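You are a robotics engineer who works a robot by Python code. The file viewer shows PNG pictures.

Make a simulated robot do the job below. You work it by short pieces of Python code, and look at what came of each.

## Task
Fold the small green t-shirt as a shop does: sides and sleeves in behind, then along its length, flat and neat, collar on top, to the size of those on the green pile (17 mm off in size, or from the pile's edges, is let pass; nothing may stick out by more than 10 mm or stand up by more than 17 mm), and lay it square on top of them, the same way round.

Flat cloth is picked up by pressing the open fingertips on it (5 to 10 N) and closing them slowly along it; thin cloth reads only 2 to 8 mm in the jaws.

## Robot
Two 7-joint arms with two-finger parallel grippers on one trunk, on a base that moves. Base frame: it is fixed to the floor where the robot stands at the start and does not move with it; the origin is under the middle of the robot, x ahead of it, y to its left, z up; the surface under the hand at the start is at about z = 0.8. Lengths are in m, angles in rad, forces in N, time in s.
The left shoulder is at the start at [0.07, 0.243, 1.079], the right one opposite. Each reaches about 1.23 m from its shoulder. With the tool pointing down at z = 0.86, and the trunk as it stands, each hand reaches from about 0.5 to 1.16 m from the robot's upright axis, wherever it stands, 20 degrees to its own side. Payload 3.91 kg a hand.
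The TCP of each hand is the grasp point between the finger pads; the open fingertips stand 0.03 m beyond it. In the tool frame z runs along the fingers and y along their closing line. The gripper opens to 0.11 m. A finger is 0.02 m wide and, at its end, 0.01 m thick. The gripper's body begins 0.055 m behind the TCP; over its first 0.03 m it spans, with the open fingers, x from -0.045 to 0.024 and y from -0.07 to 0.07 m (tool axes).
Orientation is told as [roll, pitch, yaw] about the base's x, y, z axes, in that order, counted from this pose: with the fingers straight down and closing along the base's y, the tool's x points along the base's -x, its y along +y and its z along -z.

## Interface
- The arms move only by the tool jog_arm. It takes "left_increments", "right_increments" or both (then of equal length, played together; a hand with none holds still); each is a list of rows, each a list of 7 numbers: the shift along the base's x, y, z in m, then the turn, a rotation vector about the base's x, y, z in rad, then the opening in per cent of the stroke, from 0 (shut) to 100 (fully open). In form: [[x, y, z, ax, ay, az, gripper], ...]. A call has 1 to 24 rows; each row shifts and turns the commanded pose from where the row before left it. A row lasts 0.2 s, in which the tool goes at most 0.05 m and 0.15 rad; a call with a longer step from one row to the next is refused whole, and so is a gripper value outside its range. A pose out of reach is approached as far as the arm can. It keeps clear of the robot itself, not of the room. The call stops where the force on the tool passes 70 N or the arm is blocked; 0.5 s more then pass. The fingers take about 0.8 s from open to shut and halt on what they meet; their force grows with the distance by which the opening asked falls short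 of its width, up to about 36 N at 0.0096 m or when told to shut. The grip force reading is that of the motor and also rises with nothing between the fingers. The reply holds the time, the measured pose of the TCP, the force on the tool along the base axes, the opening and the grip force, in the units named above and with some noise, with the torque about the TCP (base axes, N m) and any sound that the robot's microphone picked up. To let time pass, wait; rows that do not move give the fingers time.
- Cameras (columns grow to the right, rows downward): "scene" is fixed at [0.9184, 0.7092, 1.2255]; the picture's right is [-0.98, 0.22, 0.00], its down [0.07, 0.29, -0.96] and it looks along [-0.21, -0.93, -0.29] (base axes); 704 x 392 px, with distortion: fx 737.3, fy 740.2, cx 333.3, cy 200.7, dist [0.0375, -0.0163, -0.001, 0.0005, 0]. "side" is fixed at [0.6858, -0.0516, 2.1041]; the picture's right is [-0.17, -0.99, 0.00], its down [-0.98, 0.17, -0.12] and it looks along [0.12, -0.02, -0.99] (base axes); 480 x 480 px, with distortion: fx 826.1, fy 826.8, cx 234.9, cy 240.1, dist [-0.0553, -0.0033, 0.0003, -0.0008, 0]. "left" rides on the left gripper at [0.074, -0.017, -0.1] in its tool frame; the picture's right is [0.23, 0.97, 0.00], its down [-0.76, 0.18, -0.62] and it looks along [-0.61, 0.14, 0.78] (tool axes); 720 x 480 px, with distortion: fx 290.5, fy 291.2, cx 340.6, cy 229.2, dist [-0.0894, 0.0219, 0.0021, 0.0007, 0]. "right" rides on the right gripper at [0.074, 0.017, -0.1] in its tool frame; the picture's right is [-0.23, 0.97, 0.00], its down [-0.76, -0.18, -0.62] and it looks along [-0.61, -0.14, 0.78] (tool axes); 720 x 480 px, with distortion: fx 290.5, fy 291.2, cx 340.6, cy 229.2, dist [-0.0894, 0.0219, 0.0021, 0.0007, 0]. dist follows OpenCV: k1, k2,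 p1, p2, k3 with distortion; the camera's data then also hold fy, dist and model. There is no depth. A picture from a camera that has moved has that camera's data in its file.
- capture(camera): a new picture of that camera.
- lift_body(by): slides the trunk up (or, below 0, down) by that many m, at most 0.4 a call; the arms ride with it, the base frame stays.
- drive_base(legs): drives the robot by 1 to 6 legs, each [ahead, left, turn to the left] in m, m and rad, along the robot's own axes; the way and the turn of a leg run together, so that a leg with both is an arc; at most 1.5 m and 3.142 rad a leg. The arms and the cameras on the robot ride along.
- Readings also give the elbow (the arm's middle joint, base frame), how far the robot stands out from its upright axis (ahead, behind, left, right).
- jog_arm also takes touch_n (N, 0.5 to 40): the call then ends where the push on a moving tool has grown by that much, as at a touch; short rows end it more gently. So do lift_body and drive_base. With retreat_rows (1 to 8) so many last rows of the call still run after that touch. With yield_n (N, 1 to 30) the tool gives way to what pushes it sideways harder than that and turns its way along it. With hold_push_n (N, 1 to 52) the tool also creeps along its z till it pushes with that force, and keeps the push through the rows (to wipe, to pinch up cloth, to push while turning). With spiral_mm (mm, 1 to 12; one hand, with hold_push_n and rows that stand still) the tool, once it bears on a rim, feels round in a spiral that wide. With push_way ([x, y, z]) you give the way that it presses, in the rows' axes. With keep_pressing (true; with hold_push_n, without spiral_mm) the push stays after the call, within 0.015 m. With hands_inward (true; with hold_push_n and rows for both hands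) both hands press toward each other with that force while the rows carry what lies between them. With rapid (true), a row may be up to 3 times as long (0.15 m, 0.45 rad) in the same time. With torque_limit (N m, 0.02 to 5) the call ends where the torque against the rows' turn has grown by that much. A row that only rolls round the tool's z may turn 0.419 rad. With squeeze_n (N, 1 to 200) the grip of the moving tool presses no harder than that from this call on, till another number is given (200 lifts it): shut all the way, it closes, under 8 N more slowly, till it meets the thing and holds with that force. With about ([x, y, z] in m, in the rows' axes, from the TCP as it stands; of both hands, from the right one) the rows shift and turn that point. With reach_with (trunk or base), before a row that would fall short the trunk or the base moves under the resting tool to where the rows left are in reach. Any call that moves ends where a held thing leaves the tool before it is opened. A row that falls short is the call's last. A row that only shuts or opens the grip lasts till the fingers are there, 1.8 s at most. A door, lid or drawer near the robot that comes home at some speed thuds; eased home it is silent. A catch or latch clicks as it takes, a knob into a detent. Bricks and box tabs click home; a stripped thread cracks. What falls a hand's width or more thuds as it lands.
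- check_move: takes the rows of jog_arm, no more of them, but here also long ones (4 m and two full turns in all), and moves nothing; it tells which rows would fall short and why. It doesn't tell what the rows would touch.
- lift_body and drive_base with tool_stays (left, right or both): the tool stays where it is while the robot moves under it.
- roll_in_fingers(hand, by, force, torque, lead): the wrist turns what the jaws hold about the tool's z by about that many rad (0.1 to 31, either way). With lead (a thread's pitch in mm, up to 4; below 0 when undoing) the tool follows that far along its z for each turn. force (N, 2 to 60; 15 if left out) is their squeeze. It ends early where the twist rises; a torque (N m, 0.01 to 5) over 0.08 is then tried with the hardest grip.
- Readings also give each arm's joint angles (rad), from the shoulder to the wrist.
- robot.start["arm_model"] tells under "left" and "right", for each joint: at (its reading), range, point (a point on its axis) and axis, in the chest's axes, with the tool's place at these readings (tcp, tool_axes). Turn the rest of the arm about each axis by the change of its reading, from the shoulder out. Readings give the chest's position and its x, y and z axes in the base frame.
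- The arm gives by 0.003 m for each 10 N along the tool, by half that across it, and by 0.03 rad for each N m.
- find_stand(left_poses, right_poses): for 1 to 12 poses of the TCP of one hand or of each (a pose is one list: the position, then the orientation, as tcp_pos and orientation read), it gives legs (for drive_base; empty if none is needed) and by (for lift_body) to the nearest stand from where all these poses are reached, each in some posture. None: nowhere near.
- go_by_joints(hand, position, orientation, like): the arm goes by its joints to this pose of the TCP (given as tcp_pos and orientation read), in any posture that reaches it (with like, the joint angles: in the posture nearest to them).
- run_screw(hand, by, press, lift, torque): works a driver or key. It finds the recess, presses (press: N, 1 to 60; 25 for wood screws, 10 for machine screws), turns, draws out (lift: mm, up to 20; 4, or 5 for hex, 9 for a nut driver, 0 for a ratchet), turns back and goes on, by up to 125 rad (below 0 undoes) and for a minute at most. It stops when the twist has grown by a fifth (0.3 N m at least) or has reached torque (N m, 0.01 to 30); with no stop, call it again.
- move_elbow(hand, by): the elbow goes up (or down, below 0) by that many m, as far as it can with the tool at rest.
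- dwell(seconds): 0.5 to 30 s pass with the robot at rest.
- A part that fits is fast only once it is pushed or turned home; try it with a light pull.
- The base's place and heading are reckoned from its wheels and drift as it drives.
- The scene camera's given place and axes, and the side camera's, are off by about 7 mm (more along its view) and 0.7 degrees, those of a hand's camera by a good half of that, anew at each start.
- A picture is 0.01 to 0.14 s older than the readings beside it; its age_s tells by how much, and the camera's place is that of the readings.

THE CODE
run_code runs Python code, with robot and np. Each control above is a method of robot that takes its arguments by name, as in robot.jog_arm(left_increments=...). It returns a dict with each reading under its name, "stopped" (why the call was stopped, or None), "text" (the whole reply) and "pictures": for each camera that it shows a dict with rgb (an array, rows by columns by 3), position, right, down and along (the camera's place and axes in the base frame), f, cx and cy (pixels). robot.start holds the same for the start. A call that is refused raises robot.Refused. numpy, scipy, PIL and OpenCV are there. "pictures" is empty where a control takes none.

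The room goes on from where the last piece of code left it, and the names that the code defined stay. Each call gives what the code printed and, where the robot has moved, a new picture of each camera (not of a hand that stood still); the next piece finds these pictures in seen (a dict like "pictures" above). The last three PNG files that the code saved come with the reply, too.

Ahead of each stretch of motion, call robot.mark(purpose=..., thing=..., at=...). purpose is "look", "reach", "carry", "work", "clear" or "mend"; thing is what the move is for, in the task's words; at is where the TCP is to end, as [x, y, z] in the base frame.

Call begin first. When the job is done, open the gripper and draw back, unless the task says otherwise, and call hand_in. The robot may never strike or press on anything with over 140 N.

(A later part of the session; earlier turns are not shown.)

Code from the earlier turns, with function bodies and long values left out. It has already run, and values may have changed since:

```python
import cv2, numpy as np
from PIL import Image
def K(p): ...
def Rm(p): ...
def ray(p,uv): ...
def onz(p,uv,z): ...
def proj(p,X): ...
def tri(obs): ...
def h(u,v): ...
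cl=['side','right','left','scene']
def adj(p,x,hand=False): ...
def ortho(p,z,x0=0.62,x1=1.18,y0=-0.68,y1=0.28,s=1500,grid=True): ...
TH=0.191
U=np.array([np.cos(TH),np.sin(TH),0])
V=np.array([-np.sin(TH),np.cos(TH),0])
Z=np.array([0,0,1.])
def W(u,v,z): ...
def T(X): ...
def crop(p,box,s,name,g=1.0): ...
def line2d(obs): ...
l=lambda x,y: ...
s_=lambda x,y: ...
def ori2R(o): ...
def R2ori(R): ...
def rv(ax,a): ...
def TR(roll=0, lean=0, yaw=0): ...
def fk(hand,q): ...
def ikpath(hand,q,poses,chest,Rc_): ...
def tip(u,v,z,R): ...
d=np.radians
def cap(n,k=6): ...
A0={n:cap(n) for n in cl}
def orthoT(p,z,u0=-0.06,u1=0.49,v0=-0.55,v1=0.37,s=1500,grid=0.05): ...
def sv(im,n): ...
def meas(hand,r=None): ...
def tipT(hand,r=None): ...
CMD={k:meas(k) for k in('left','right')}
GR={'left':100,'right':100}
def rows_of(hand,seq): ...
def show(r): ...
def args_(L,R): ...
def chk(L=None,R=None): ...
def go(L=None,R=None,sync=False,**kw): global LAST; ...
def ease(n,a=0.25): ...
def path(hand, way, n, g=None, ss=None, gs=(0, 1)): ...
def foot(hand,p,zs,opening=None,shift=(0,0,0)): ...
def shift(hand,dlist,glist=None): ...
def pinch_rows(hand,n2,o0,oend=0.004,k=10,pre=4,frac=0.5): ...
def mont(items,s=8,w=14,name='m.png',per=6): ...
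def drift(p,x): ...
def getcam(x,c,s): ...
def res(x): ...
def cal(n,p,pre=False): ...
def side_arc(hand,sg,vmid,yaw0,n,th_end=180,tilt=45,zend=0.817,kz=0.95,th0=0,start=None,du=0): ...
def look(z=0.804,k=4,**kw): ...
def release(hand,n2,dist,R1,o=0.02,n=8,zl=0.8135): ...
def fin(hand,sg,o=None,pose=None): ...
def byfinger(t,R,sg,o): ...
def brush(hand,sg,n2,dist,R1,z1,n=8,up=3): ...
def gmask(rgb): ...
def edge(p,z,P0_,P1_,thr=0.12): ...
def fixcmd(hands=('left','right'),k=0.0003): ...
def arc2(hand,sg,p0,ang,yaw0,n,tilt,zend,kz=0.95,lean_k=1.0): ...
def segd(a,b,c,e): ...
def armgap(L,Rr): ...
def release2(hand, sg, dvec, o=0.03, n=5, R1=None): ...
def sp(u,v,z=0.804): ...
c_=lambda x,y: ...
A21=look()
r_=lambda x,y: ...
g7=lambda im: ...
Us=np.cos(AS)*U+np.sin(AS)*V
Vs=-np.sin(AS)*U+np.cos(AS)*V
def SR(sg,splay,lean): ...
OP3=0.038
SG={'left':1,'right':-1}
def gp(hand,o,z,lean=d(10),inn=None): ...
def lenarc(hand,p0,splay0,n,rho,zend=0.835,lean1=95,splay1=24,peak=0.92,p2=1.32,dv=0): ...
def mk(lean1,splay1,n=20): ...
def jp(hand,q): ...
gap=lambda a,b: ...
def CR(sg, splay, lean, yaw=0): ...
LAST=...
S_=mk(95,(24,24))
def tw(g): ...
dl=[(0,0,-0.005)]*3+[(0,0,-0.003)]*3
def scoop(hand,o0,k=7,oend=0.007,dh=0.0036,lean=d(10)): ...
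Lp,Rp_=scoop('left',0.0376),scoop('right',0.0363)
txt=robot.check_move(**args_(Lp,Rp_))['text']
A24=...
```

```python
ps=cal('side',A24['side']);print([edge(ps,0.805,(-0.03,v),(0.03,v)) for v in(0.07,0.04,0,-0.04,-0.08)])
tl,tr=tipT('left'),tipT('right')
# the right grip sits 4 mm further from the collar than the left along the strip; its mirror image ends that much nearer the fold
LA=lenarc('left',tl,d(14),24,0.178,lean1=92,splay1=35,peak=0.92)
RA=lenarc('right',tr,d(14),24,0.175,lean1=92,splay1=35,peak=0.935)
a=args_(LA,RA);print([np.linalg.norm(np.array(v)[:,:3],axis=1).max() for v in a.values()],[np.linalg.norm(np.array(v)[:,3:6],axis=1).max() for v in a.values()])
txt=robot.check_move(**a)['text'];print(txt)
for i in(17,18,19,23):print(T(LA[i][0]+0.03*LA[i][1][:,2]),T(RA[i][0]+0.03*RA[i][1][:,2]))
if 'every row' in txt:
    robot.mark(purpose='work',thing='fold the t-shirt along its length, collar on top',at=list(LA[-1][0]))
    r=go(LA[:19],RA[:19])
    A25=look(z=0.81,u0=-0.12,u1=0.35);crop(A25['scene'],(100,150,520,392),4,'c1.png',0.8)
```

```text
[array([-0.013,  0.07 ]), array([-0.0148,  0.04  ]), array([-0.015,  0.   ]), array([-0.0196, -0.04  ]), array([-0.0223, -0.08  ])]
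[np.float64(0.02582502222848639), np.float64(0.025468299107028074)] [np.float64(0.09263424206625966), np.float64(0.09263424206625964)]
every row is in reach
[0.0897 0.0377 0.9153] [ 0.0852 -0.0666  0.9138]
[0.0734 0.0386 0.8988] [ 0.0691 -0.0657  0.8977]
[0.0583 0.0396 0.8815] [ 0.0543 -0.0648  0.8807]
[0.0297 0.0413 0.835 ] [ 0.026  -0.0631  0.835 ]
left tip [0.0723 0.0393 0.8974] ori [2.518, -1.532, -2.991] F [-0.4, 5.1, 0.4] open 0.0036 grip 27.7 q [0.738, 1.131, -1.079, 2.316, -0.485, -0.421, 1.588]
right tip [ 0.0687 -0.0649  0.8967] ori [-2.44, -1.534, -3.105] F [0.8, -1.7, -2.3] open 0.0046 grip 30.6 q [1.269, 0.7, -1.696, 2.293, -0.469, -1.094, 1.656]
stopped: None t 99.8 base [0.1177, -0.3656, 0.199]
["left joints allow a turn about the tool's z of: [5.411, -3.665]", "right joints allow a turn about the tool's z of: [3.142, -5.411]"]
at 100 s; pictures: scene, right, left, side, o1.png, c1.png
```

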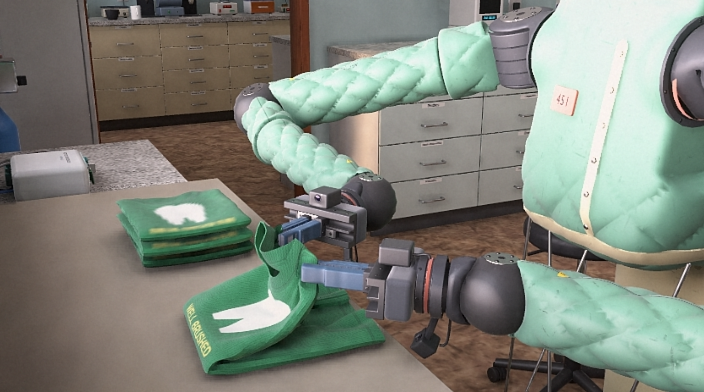

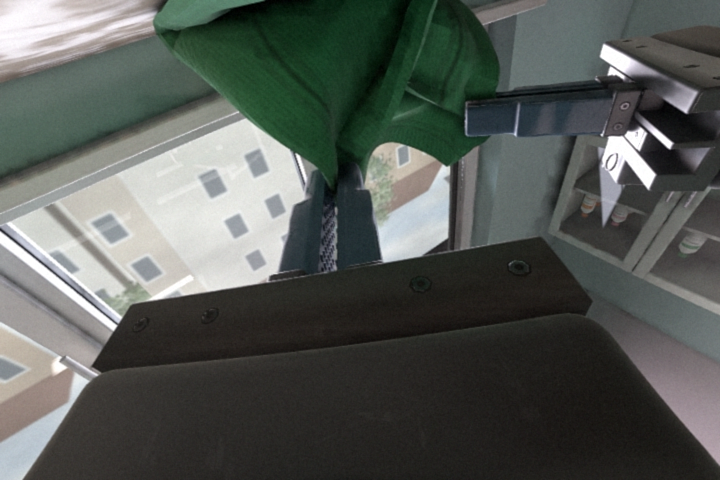

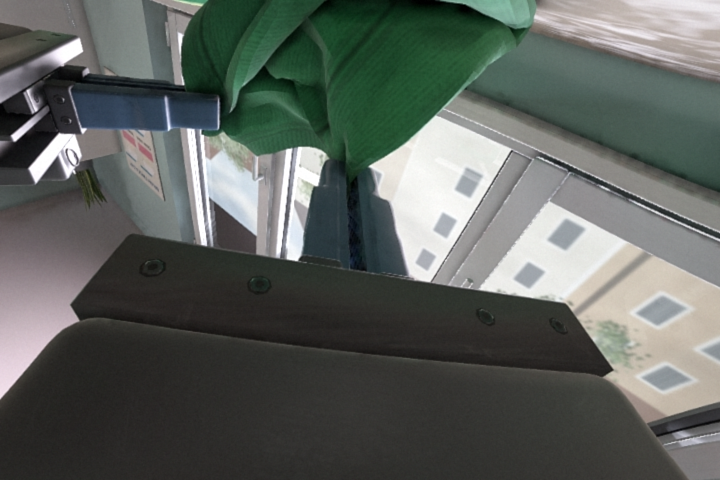

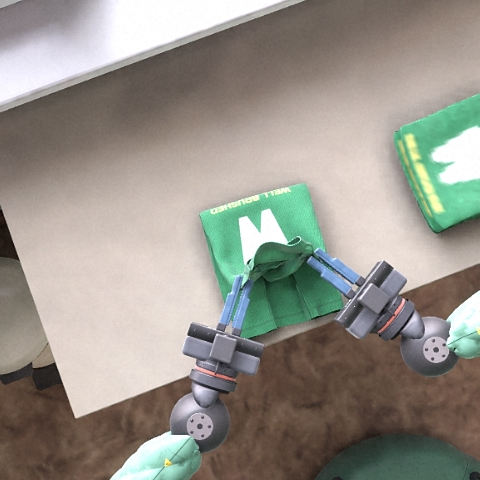

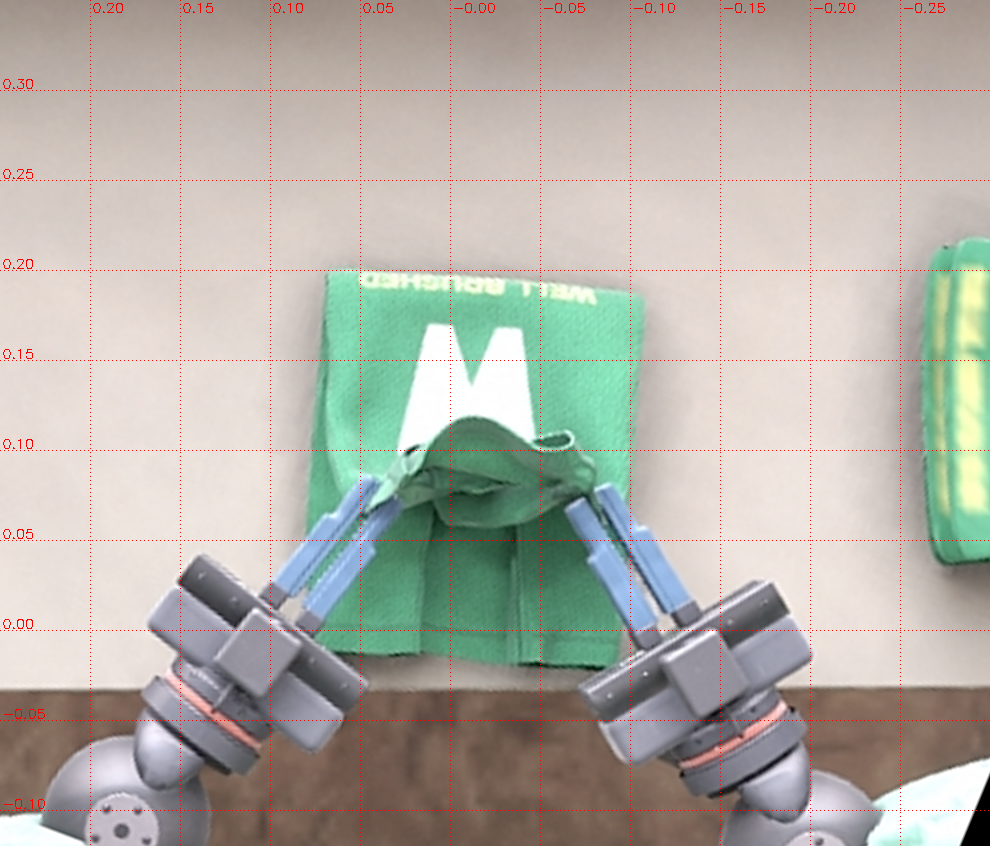

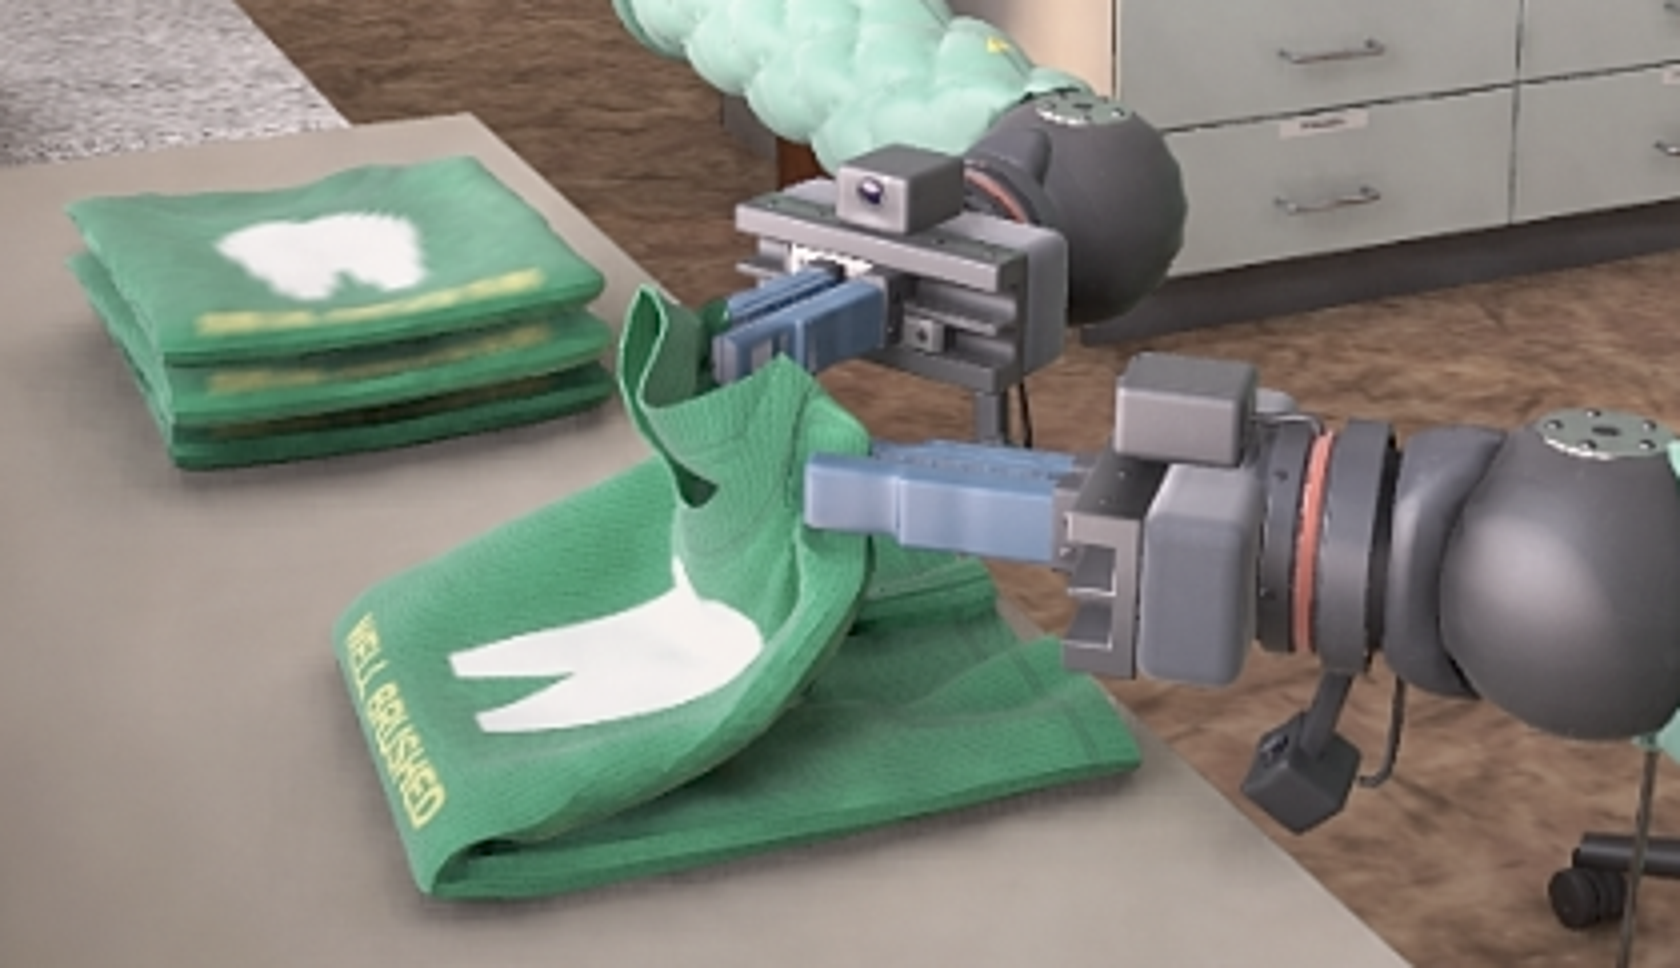

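```python
r=go(LA[19:],RA[19:])
A26=look(z=0.81,u0=-0.12,u1=0.3);crop(A26['scene'],(100,150,520,392),4,'c1.png',0.8)
```

```text
left tip [0.0289 0.0415 0.8343] ori [2.527, -1.531, -3.0] F [-0.3, 5.5, 1.4] open 0.0036 grip 26.9 q [0.515, 1.131, -1.004, 2.334, -0.744, -0.417, 1.709]
right tip [ 0.0256 -0.0629  0.8348] ori [-2.449, -1.534, -3.096] F [0.9, -1.6, -0.4] open 0.0046 grip 31.3 q [1.157, 0.689, -1.751, 2.306, -0.621, -1.145, 1.67]
stopped: None t 101.4 base [0.1177, -0.3656, 0.199]
["left joints allow a turn about the tool's z of: [5.236, -3.84]", "right joints allow a turn about the tool's z of: [3.316, -5.411]"]
at 101 s; pictures: scene, right, left, side, o1.png, c1.png
```

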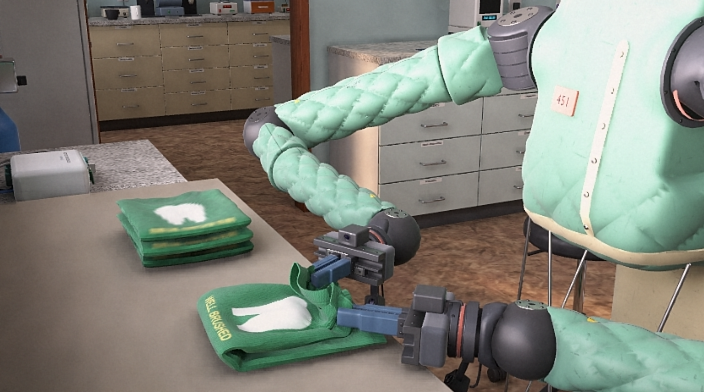

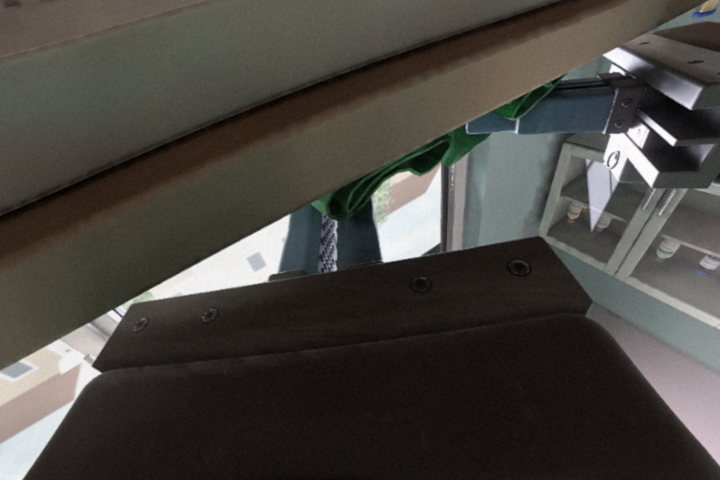

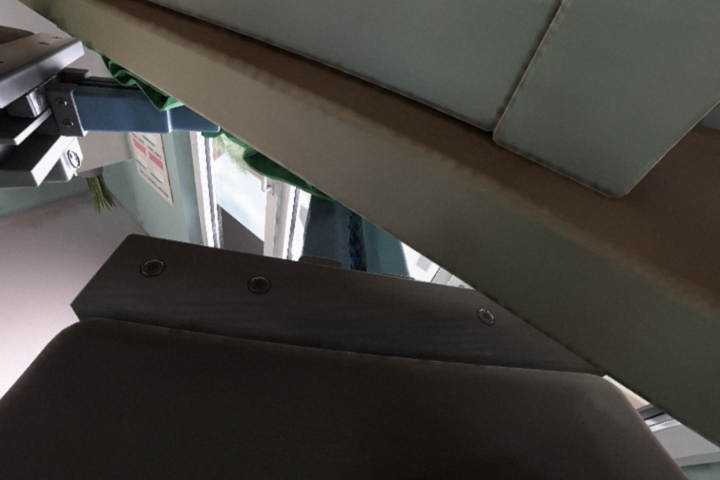

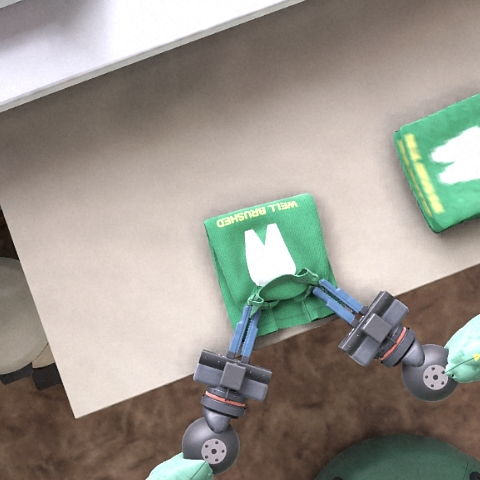

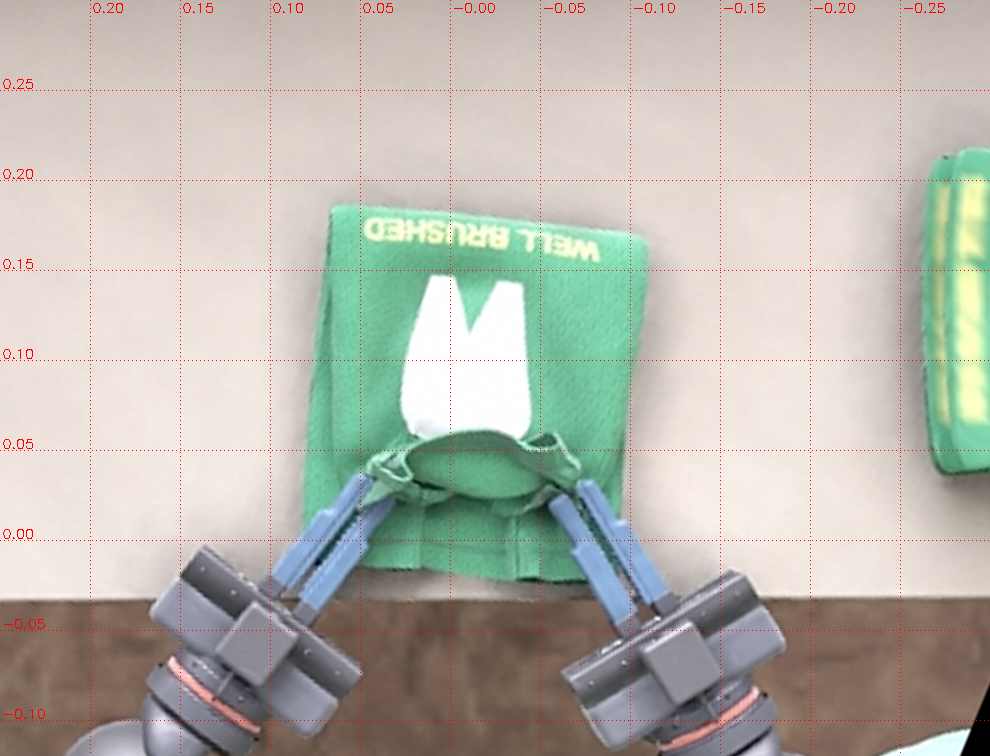

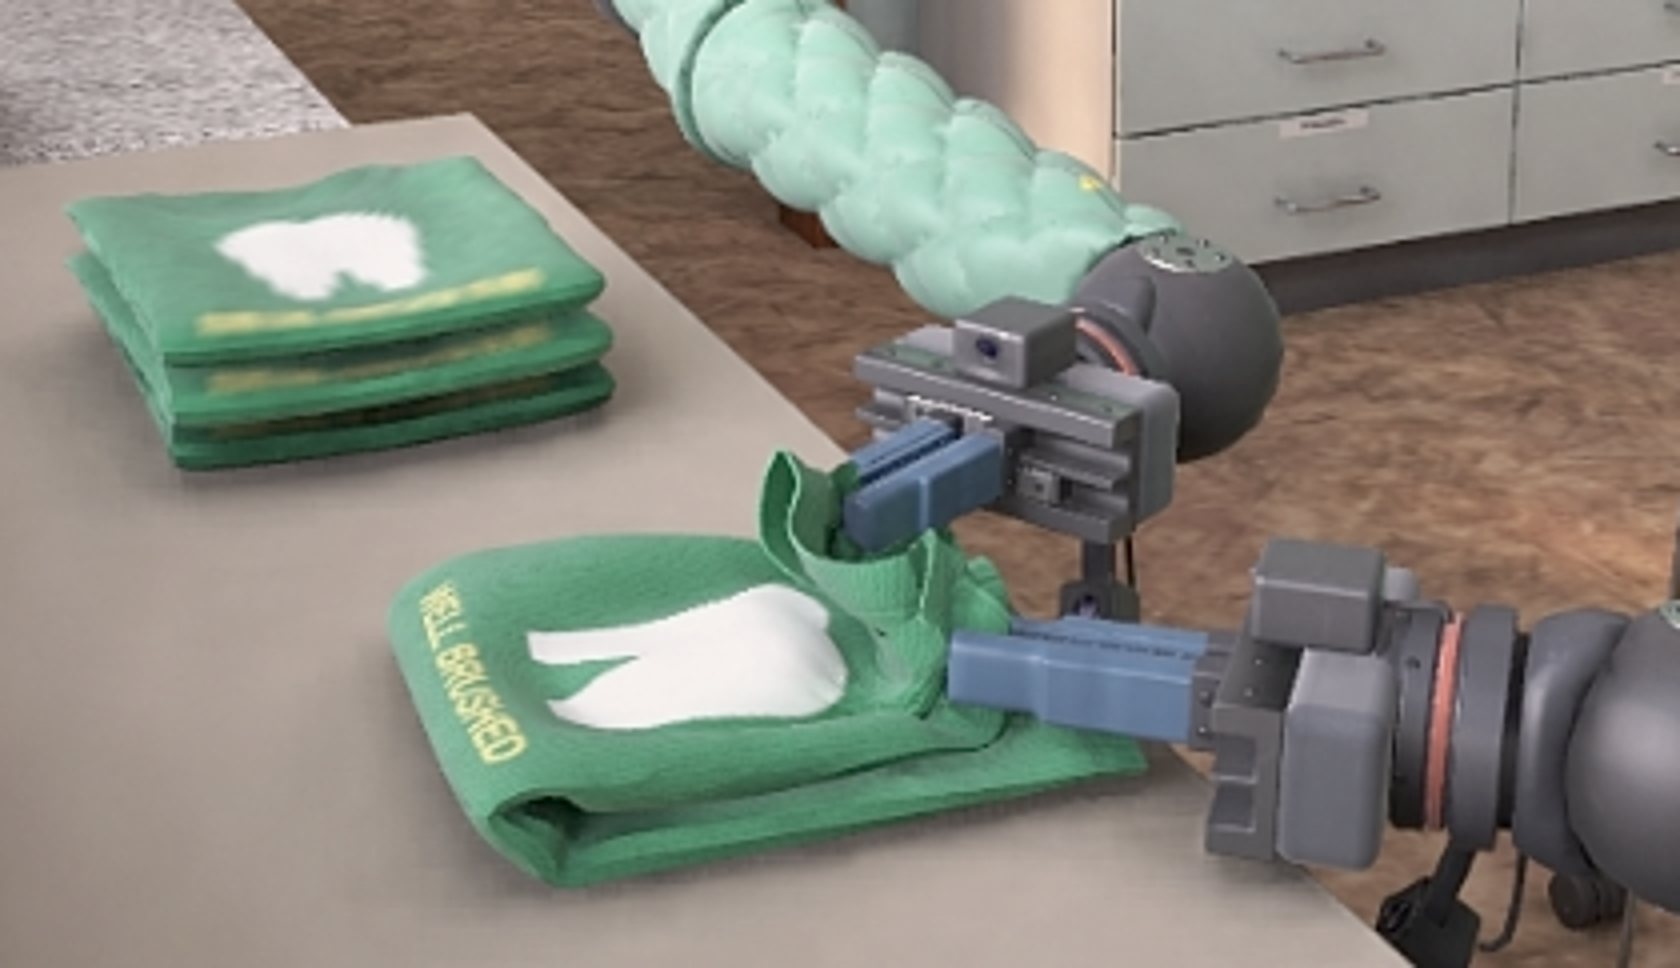

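```python
def rel3(hand):
    sg=SG[hand];p,R=CMD[hand];out=[(p,R,0.016/0.0011)]*2
    for s in ease(8): out.append((p-Us*0.075*s+Vs*sg*0.03*s**1.5+Z*0.004*s,R,0.016/0.0011))
    return out
L3,R3_=rel3('left'),rel3('right')
txt=robot.check_move(**args_(L3,R3_))['text'];print(txt)
if 'every row' in txt:
    robot.mark(purpose='clear',thing='shoulders of the t-shirt',at=list(L3[-1][0]))
    r=go(L3,R3_)
    A27=look(z=0.815,u0=-0.12,u1=0.25,v0=-0.2,v1=0.18,s=2600,grid=0.02);crop(A27['scene'],(100,150,520,392),4,'c1.png',0.8)
```

```text
every row is in reach
left tip [-0.0447  0.0765  0.8376] ori [2.552, -1.532, -3.025] F [-0.3, 5.4, 0.5] open 0.0158 grip 0.1 q [0.307, 1.276, -0.894, 2.452, -0.962, -0.445, 1.902]
right tip [-0.0511 -0.0878  0.8387] ori [-2.408, -1.534, -3.136] F [0.8, -1.4, -2.2] open 0.0158 grip 0.0 q [1.108, 0.738, -1.796, 2.452, -0.688, -1.241, 1.618]
stopped: None t 104.2 base [0.1177, -0.3656, 0.199]
["left joints allow a turn about the tool's z of: [5.061, -3.84]", "right joints allow a turn about the tool's z of: [3.316, -5.236]"]
at 104 s; pictures: scene, right, left, side, o1.png, c1.png
```

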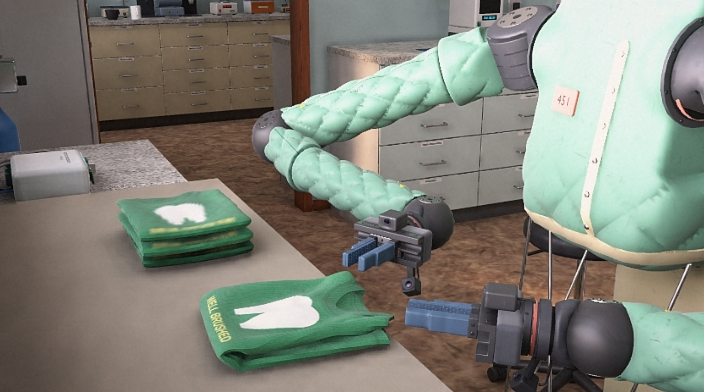

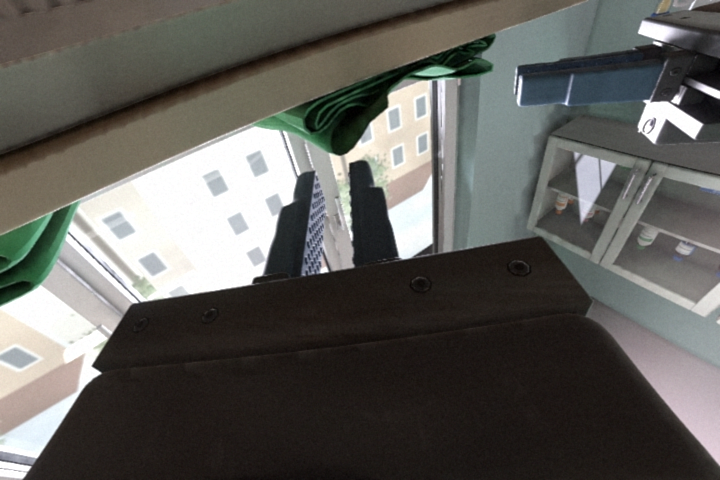

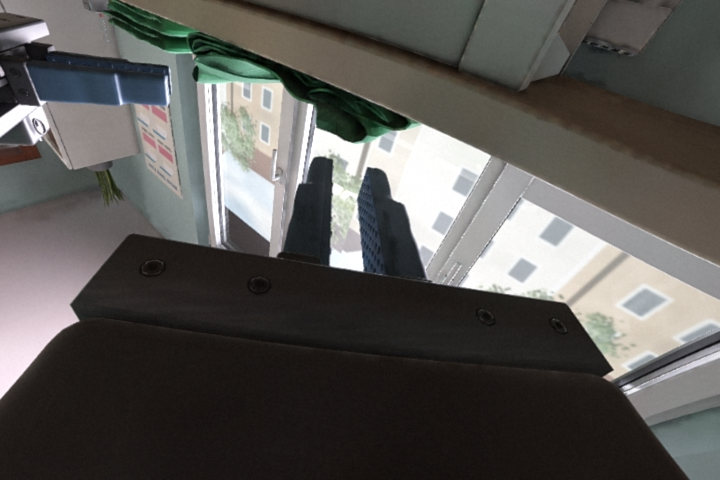

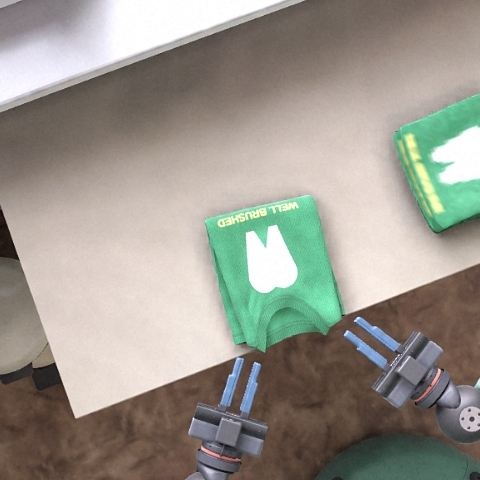

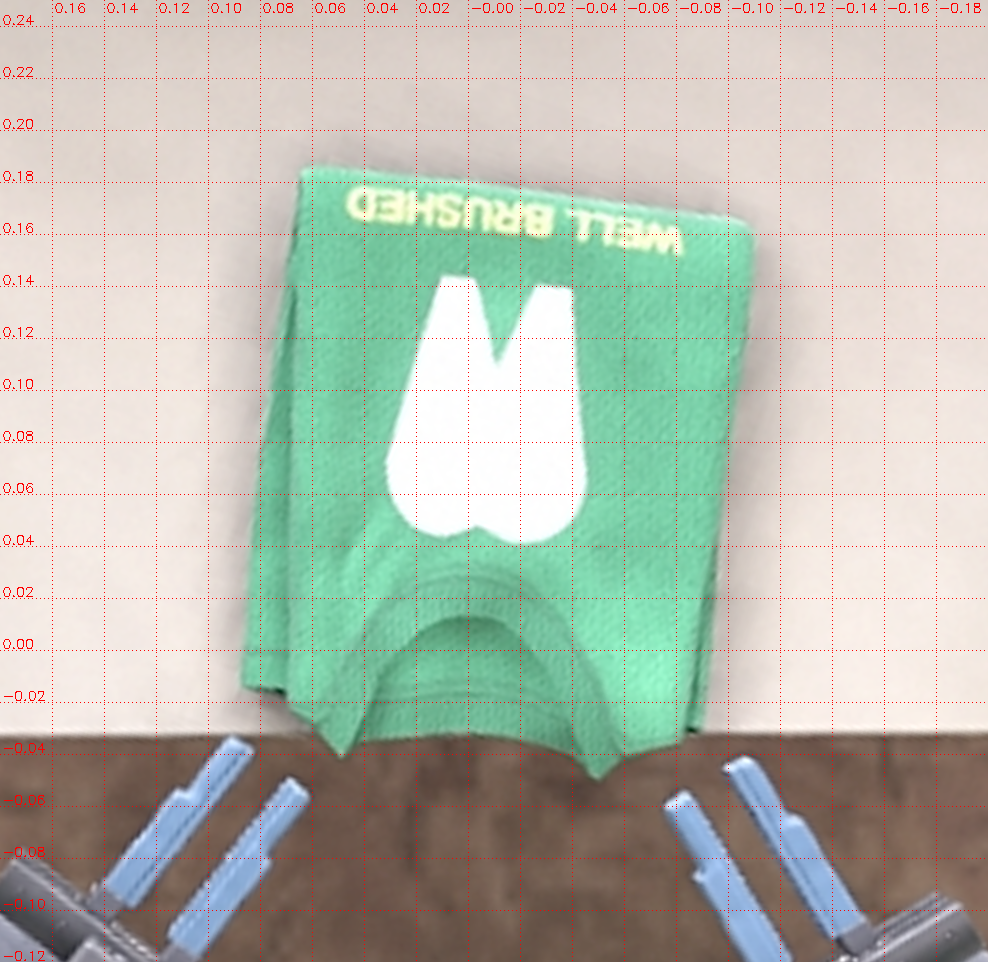

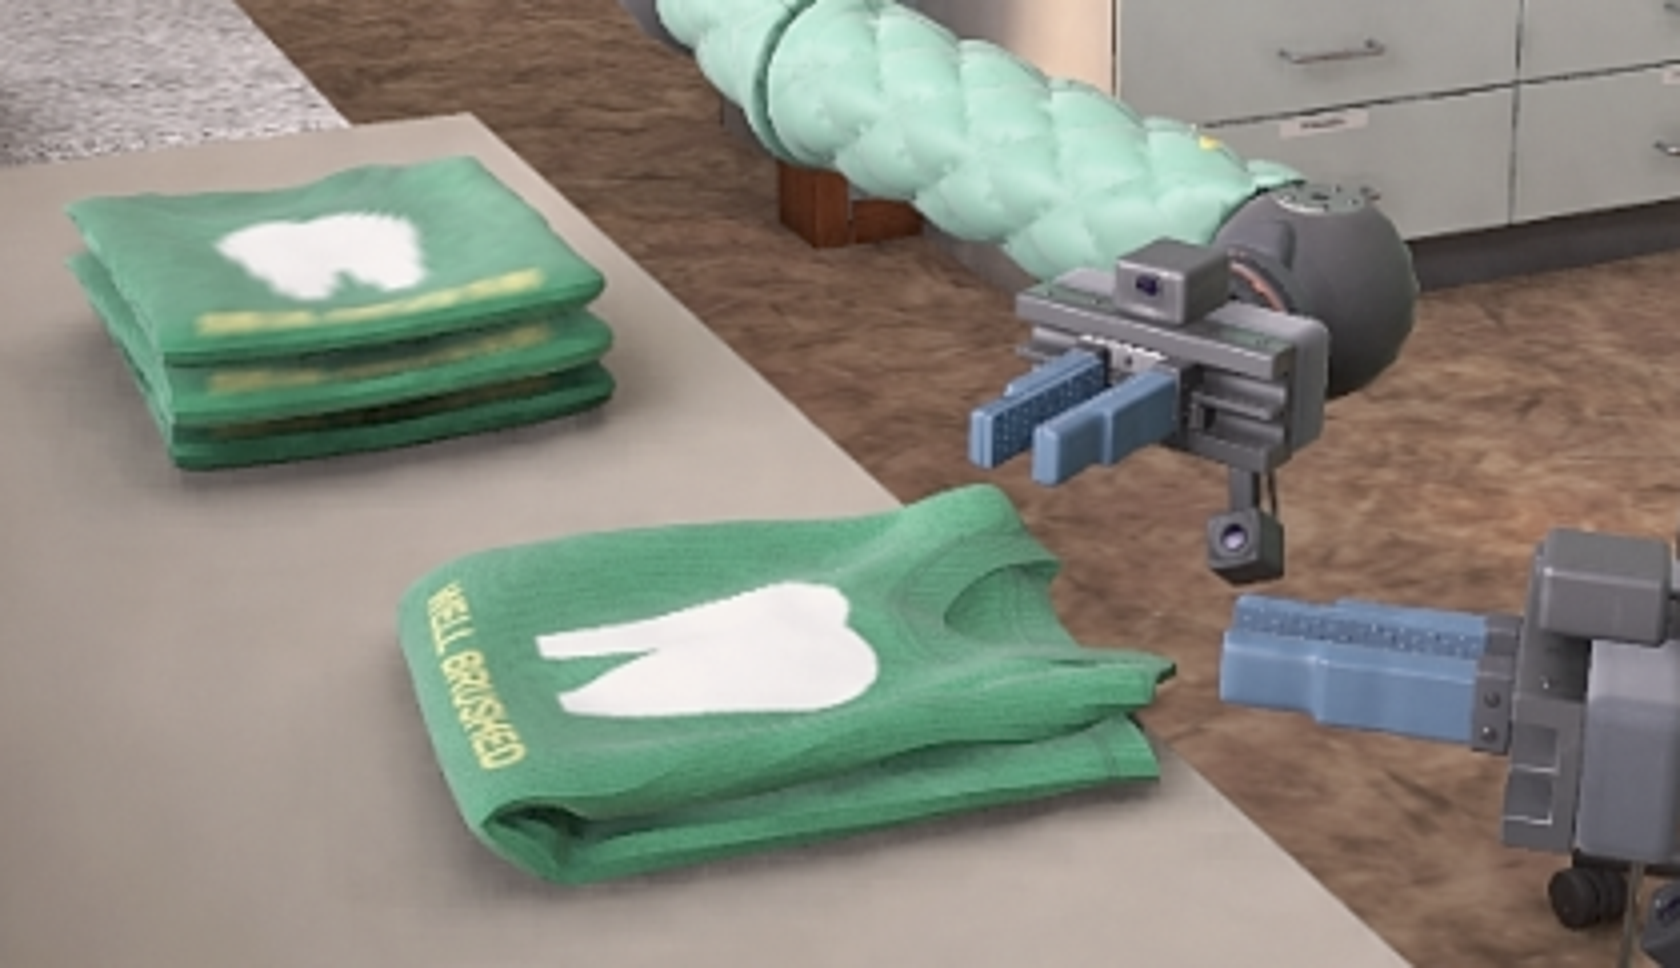

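```python
ps,pc,pl,pr=[cal(n,A27[n]) for n in('side','scene','left','right')]
c2=lambda x,y:np.array((100+x/4-.4,150+y/4-.4))
so=lambda x,y:sp(0.25-y/2600,0.18-x/2600,0.815)
for lab,o in dict(tipL=[(ps,so(341,757)),(pc,c2(1174,663))],tipR=[(ps,so(598,779)),(pc,c2(1059,567))],shL=[(ps,so(289,708)),(pc,c2(1152,703))],hemL=[(ps,so(243,686)),(pc,c2(1158,777))],
  rootL=[(ps,so(444,277)),(pc,c2(565,713))],rootR=[(ps,so(571,290)),(pc,c2(537,637))],crotch=[(ps,so(497,364)),(pc,c2(655,652))],dip=[(ps,so(478,525)),(pc,c2(846,625))],foldL=[(ps,so(302,172)),(pc,c2(483,825))],neck=[(ps,so(468,616)),(pc,c2(943,612))],W=[(ps,so(682,238)),(pc,c2(437,592))],D=[(ps,so(347,203)),(pc,c2(505,768))]).items():
    X,e=tri([(p,np.array(uv,float)) for p,uv in o]);print(lab,T(X),e)
def up(p,box,s,n,g=0.55,rot=0):
    im=Image.fromarray((255*(p['rgb']/255.)**g).astype('u1')).crop(box);im=im.resize((im.width*s,im.height*s),Image.BICUBIC).rotate(rot,expand=True);im.save(n)
up(A27['left'],(90,0,440,170),4,'c1.png',rot=180);up(A27['right'],(230,10,520,180),5,'c2.png',rot=180)
```

```text
tipL [-0.0407  0.0489  0.8213] [array([ 0. , -0.2]), array([0.3, 0. ])]
tipR [-0.0495 -0.0505  0.8112] [array([ 0. , -0.2]), array([0.1, 0. ])]
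shL [-0.0222  0.0689  0.8207] [array([-0., -0.]), array([0., 0.])]
hemL [-0.0144  0.0868  0.8064] [array([-0.1,  0.3]), array([-0.5,  0. ])]
rootL [0.143  0.0095 0.8234] [array([-0. , -0.3]), array([0.4, 0.1])]
rootR [ 0.1376 -0.0387  0.826 ] [array([-0. , -0.2]), array([0.2, 0. ])]
crotch [ 0.1088 -0.0102  0.8279] [array([-0.,  0.]), array([-0.1,  0. ])]
dip [ 0.0479 -0.0031  0.8284] [array([ 0. , -0.2]), array([0.3, 0. ])]
foldL [0.1831 0.0638 0.8229] [array([-0. , -0.3]), array([0.3, 0.1])]
neck [0.0145 0.0001 0.8279] [array([ 0.1, -1.1]), array([1.4, 0.1])]
W [ 0.1578 -0.0811  0.8272] [array([-0. , -0.6]), array([0.6, 0.1])]
D [0.171  0.0466 0.8292] [array([-0. , -0.7]), array([0.9, 0.1])]
at 104 s; pictures: c1.png, c2.png
```

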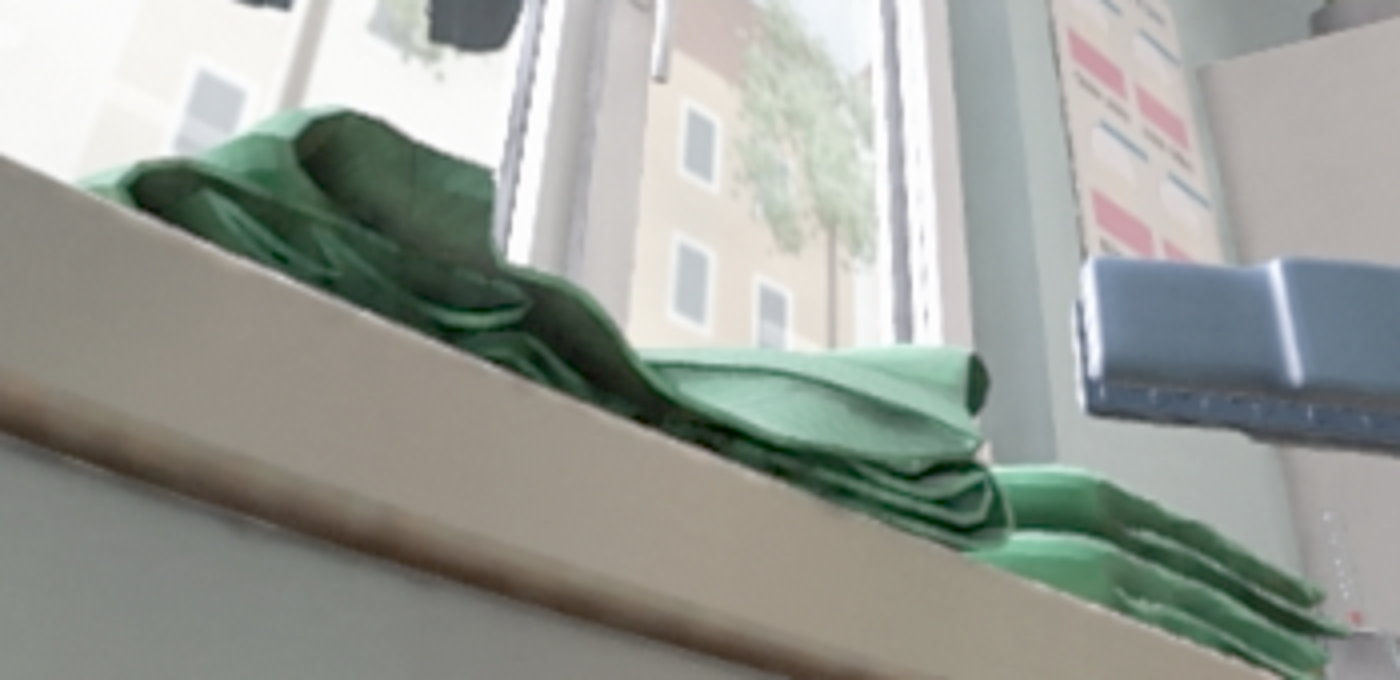

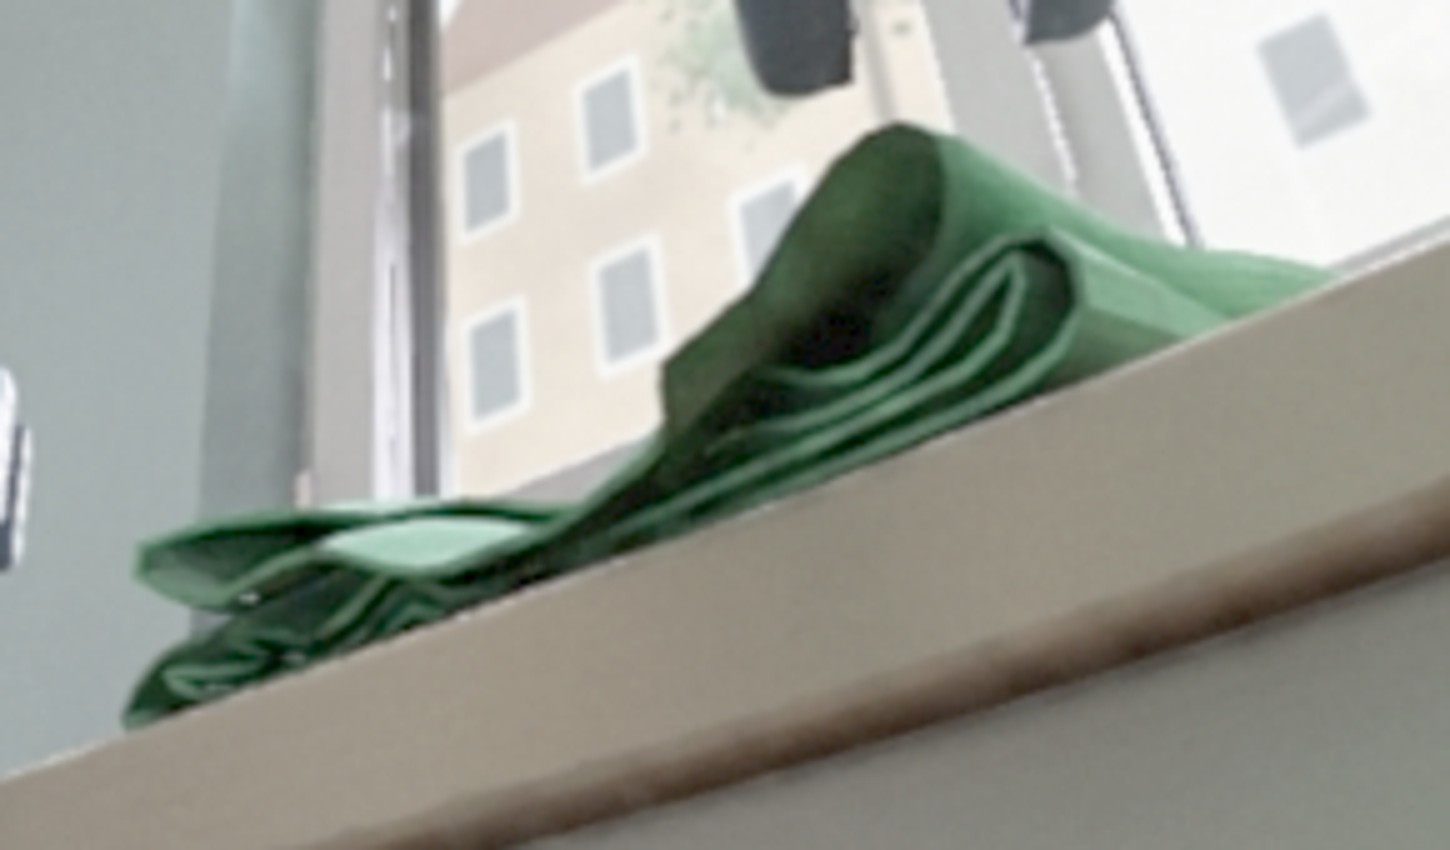

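```python
AP=-0.09
def CR(sg,splay,lean,yaw=0,ap=None):
    ap=AP if ap is None else ap;Ua=np.cos(ap)*U+np.sin(ap)*V;Va=-np.sin(ap)*U+np.cos(ap)*V
    return rv(Z,yaw)@rv(Va,-lean)@rv(Ua,-sg*splay)@TR(0,0,ap-sg*np.pi/2)
# upper finger: tool +y for the left hand, -y for the right
def cp(hand,t,lean,o,splay=16,ap=None):
    sg=SG[hand];R=CR(sg,d(splay),d(lean),0,ap);return (byfinger(t,R,sg,o),R,o/0.0011)
for hn in('left','right'):
    g=cp(hn,(0,0,0.81),45,0.07);print(hn,fin(hn,SG[hn],0.07,g[:2]),fin(hn,-SG[hn],0.07,g[:2]),'cam',T(g[0]+g[1]@np.array([0.074,0,-0.1])))
PP0={'left':np.array([0.008,0.046]),'right':np.array([-0.003,-0.067])}
seq={}
for hn in('left','right'):
    u0,v0=PP0[hn];a=path(hn,[tw(cp(hn,(-0.04,v0+SG[hn]*0.012,0.853),62,0.07,22)),tw(cp(hn,(u0,v0,0.838),45,0.07))],18,0.07/0.0011,ss=[0,0.7,1],gs=(0.25,0.7))
    seq[hn]=a
    print(np.round([[*fin(hn,-SG[hn],g*0.0011,(p,R))] for p,R,g in a[::2]],3).T)
ext={hn:[cp(hn,(*PP0[hn],0.81),45,0.07),cp(hn,(-0.031,PP0[hn][1],0.809),70,0.07),cp(hn,(-0.038,PP0[hn][1],0.809),78,0.008),cp(hn,(-0.03,PP0[hn][1],0.87),55,0.008),cp(hn,(0.02,PP0[hn][1],0.97),20,0.008),cp(hn,(0.08,PP0[hn][1],1.07),0,0.008)] for hn in seq}
chk(seq['left']+ext['left'],seq['right']+ext['right']);armgap(seq['left']+ext['left'],seq['right']+ext['right'])
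print('table edge',line2d([(pl,(400,117)),(ps,so(100,735))]),line2d([(pr,(200,140)),(ps,so(850,733))]))
```

```text
left [0.   0.   0.81] [-0.0493  0.0044  0.7605] cam [-0.0887  0.1154  0.8592]
right [0.   0.   0.81] [-0.0493  0.0044  0.7605] cam [-0.1079 -0.0977  0.8592]
[[-0.049 -0.053 -0.057 -0.064 -0.069 -0.072 -0.071 -0.055 -0.044]
 [ 0.069  0.068  0.067  0.061  0.058  0.059  0.059  0.054  0.051]
 [ 0.838  0.836  0.831  0.822  0.81   0.796  0.79   0.789  0.789]]
[[-0.055 -0.057 -0.059 -0.063 -0.068 -0.072 -0.072 -0.062 -0.054]
 [-0.082 -0.082 -0.081 -0.076 -0.073 -0.074 -0.073 -0.067 -0.063]
 [ 0.838  0.836  0.831  0.822  0.81   0.796  0.79   0.789  0.789]]
left_increments 24 max step 0.1285 0.611
right_increments 24 max step 0.1285 0.611
left hand would fall short: row 8, 9, 10, 11, 12, 13, 14, 15, 21, 22, 23, 24 (row 8: joint 4 at its end (1 is at the shoulder); short by 0.003 m and 0.122 rad; another posture of the arm reaches the last pose; with reach_with the robot looks for a place from which the rows are in reach)
left margin [0.08 0.07 0.06 0.05 0.04 0.02 0.01 0.   0.   0.   0.   0.   0.   0.   0.   0.02 0.03 0.04 0.06 0.01 0.   0.   0.26 0.31] [ 1.57  0.82 -1.19  1.9   1.85 -1.7  -0.54]
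right margin [0.07 0.07 0.06 0.05 0.04 0.03 0.02 0.02 0.02 0.03 0.03 0.04 0.05 0.08 0.1  0.12 0.13 0.14 0.16 0.14 0.13 0.08 0.34 0.59] [ 1.83  0.53 -1.51  1.83  1.88 -1.42 -0.15]
gap [0.199 0.199 0.198 0.197 0.194 0.191 0.187 0.184 0.184 0.184 0.182 0.18  0.171 0.155 0.14  0.135 0.132 0.13  0.13  0.129 0.129 0.148 0.129 0.129]
table edge [-0.0329  0.8011] [-0.0322  0.7978]
at 104 s; pictures: scene, side
```

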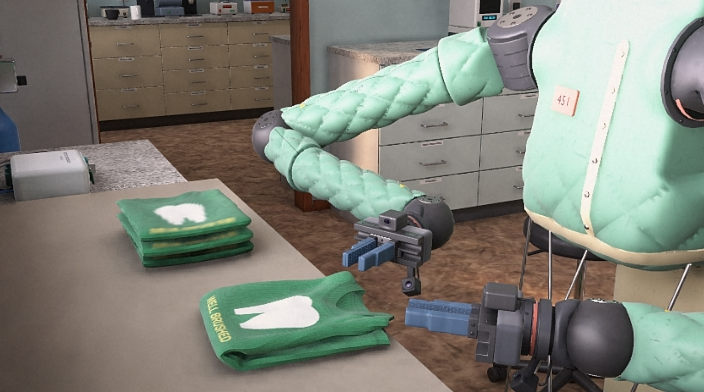

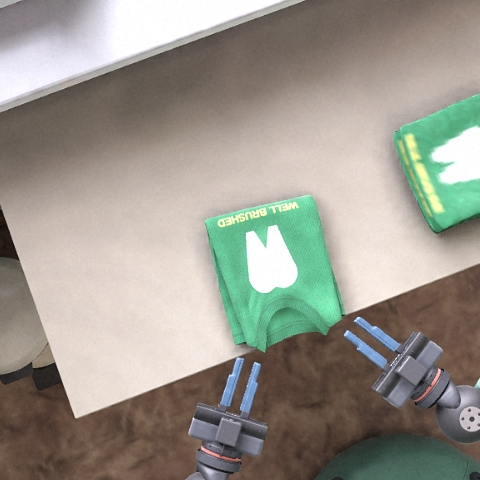

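```python
YT=np.pi/2-AP;HS=0.0565
def carry_poses(hn):
    sg=SG[hn];a=[]
    for y,c,z,ln in((0.25,(0.07,-0.07),1.0,10),(0.5,(0.1,-0.14),1.06,0),(0.75,(0.12,-0.2),1.06,0),(1,(0.126,-0.26),1.05,0),(1,(0.126,-0.35),0.96,20),(1,(0.126,-0.44),0.875,40),(1,(0.126,-0.5),0.89,40)):
        an=AP+y*YT;R=CR(sg,d(16),d(ln),y*YT);a.append(tip(c[0]-np.sin(an)*sg*HS,c[1]+np.cos(an)*sg*HS,z,R))
    return a
bx,by,bh=LAST['robot x, y, heading'];bT=T(np.array([bx,by,0]));print(bT,bh-TH)
ch=np.array(LAST['chest position']);Rch=np.array(LAST['chest axes']).T
def chest_at(u,v,hd):
    Rz=rv(Z,hd-(bh-TH));return W(u,v,0)+Rz@(ch-np.array([bx,by,0])),Rz@Rch
def evalstand(u,v,hd,verbose=False):
    J={};mg={}
    for hn in('left','right'):
        q=np.array(LAST[hn+'_joint angles']);m=[]
        for f in(0.33,0.66,1):
            c,Rc_=chest_at(bT[0]+(u-bT[0])*f,bT[1]+(v-bT[1])*f,hd*f);x=ikpath(hn,q,[CMD[hn]],c,Rc_)[0];q=x[0];m.append(x[3] if x[1]<1e-3 else -1)
        o=ikpath(hn,q,[(p,R) for p,R,g in seq[hn][3::4]+ext[hn][:5]]+carry_poses(hn),c,Rc_);m+=[x[3] if x[1]<1e-3 else -1 for x in o];mg[hn]=np.round(m,2)
        J[hn]=[T(c+np.r_[fk(hn,x[0])[2][[1,3,5]],fk(hn,x[0])[0][None]]@Rc_.T) for x in o]
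        if verbose:
            for x in o:print(hn,np.round(x[0],2),np.round(x[2],2))
    g=[min(segd(a[i],a[i+1],b[j],b[j+1]) for i in range(3) for j in range(3) if (i,j)!=(2,2)) for a,b in zip(J['left'],J['right'])]
    print((u,v,round(np.degrees(hd))),'minmargin',mg['left'].min(),mg['left'].argmin(),mg['right'].min(),mg['right'].argmin(),'gap',round(min(g),3),np.argmin(g))
for u_,v_,h_ in[(-.62,-.3,0),(-.62,-.36,0),(-.62,-.36,15),(-.62,-.36,30),(-.58,-.42,15),(-.58,-.42,30),(-.55,-.45,35),(-.66,-.3,15),(-.66,-.3,30)]: evalstand(u_,v_,d(h_))
print('stool',T(onz(cal('scene',A0['scene']),[(577,378),(497,375),(640,392),(565,355)],0.04)))
print('base',T(onz(cal('side',A21['side']),[(318,479),(350,448),(400,433),(440,438),(479,458)],0.22)))
```

```text
[-0.6215 -0.1239  0.    ] 0.008000000000000007
(-0.62, -0.3, 0) minmargin -1.0 13 0.07 15 gap 0.222 6
(-0.62, -0.36, 0) minmargin -1.0 14 0.06 15 gap 0.222 6
(-0.62, -0.36, 15) minmargin -1.0 2 0.01 9 gap 0.156 15
(-0.62, -0.36, 30) minmargin -1.0 13 0.0 8 gap 0.165 15
(-0.58, -0.42, 15) minmargin -1.0 2 0.0 9 gap 0.186 13
(-0.58, -0.42, 30) minmargin -1.0 13 0.0 5 gap 0.149 12
(-0.55, -0.45, 35) minmargin -1.0 13 -1.0 11 gap 0.125 10
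(-0.66, -0.3, 15) minmargin -1.0 13 0.07 15 gap 0.127 12
(-0.66, -0.3, 30) minmargin -1.0 15 0.0 9 gap 0.192 12
stool [[-1.1288 -0.7588  0.04  ]
 [-0.9149 -0.8698  0.04  ]
 [-1.2448 -0.6239  0.04  ]
 [-1.1914 -0.886   0.04  ]]
base [[-0.3636  0.0219  0.22  ]
 [-0.3256 -0.0698  0.22  ]
 [-0.3349 -0.1871  0.22  ]
 [-0.3776 -0.2675  0.22  ]
 [-0.4505 -0.3335  0.22  ]]
at 104 s; pictures: none, as the robot has not moved
```

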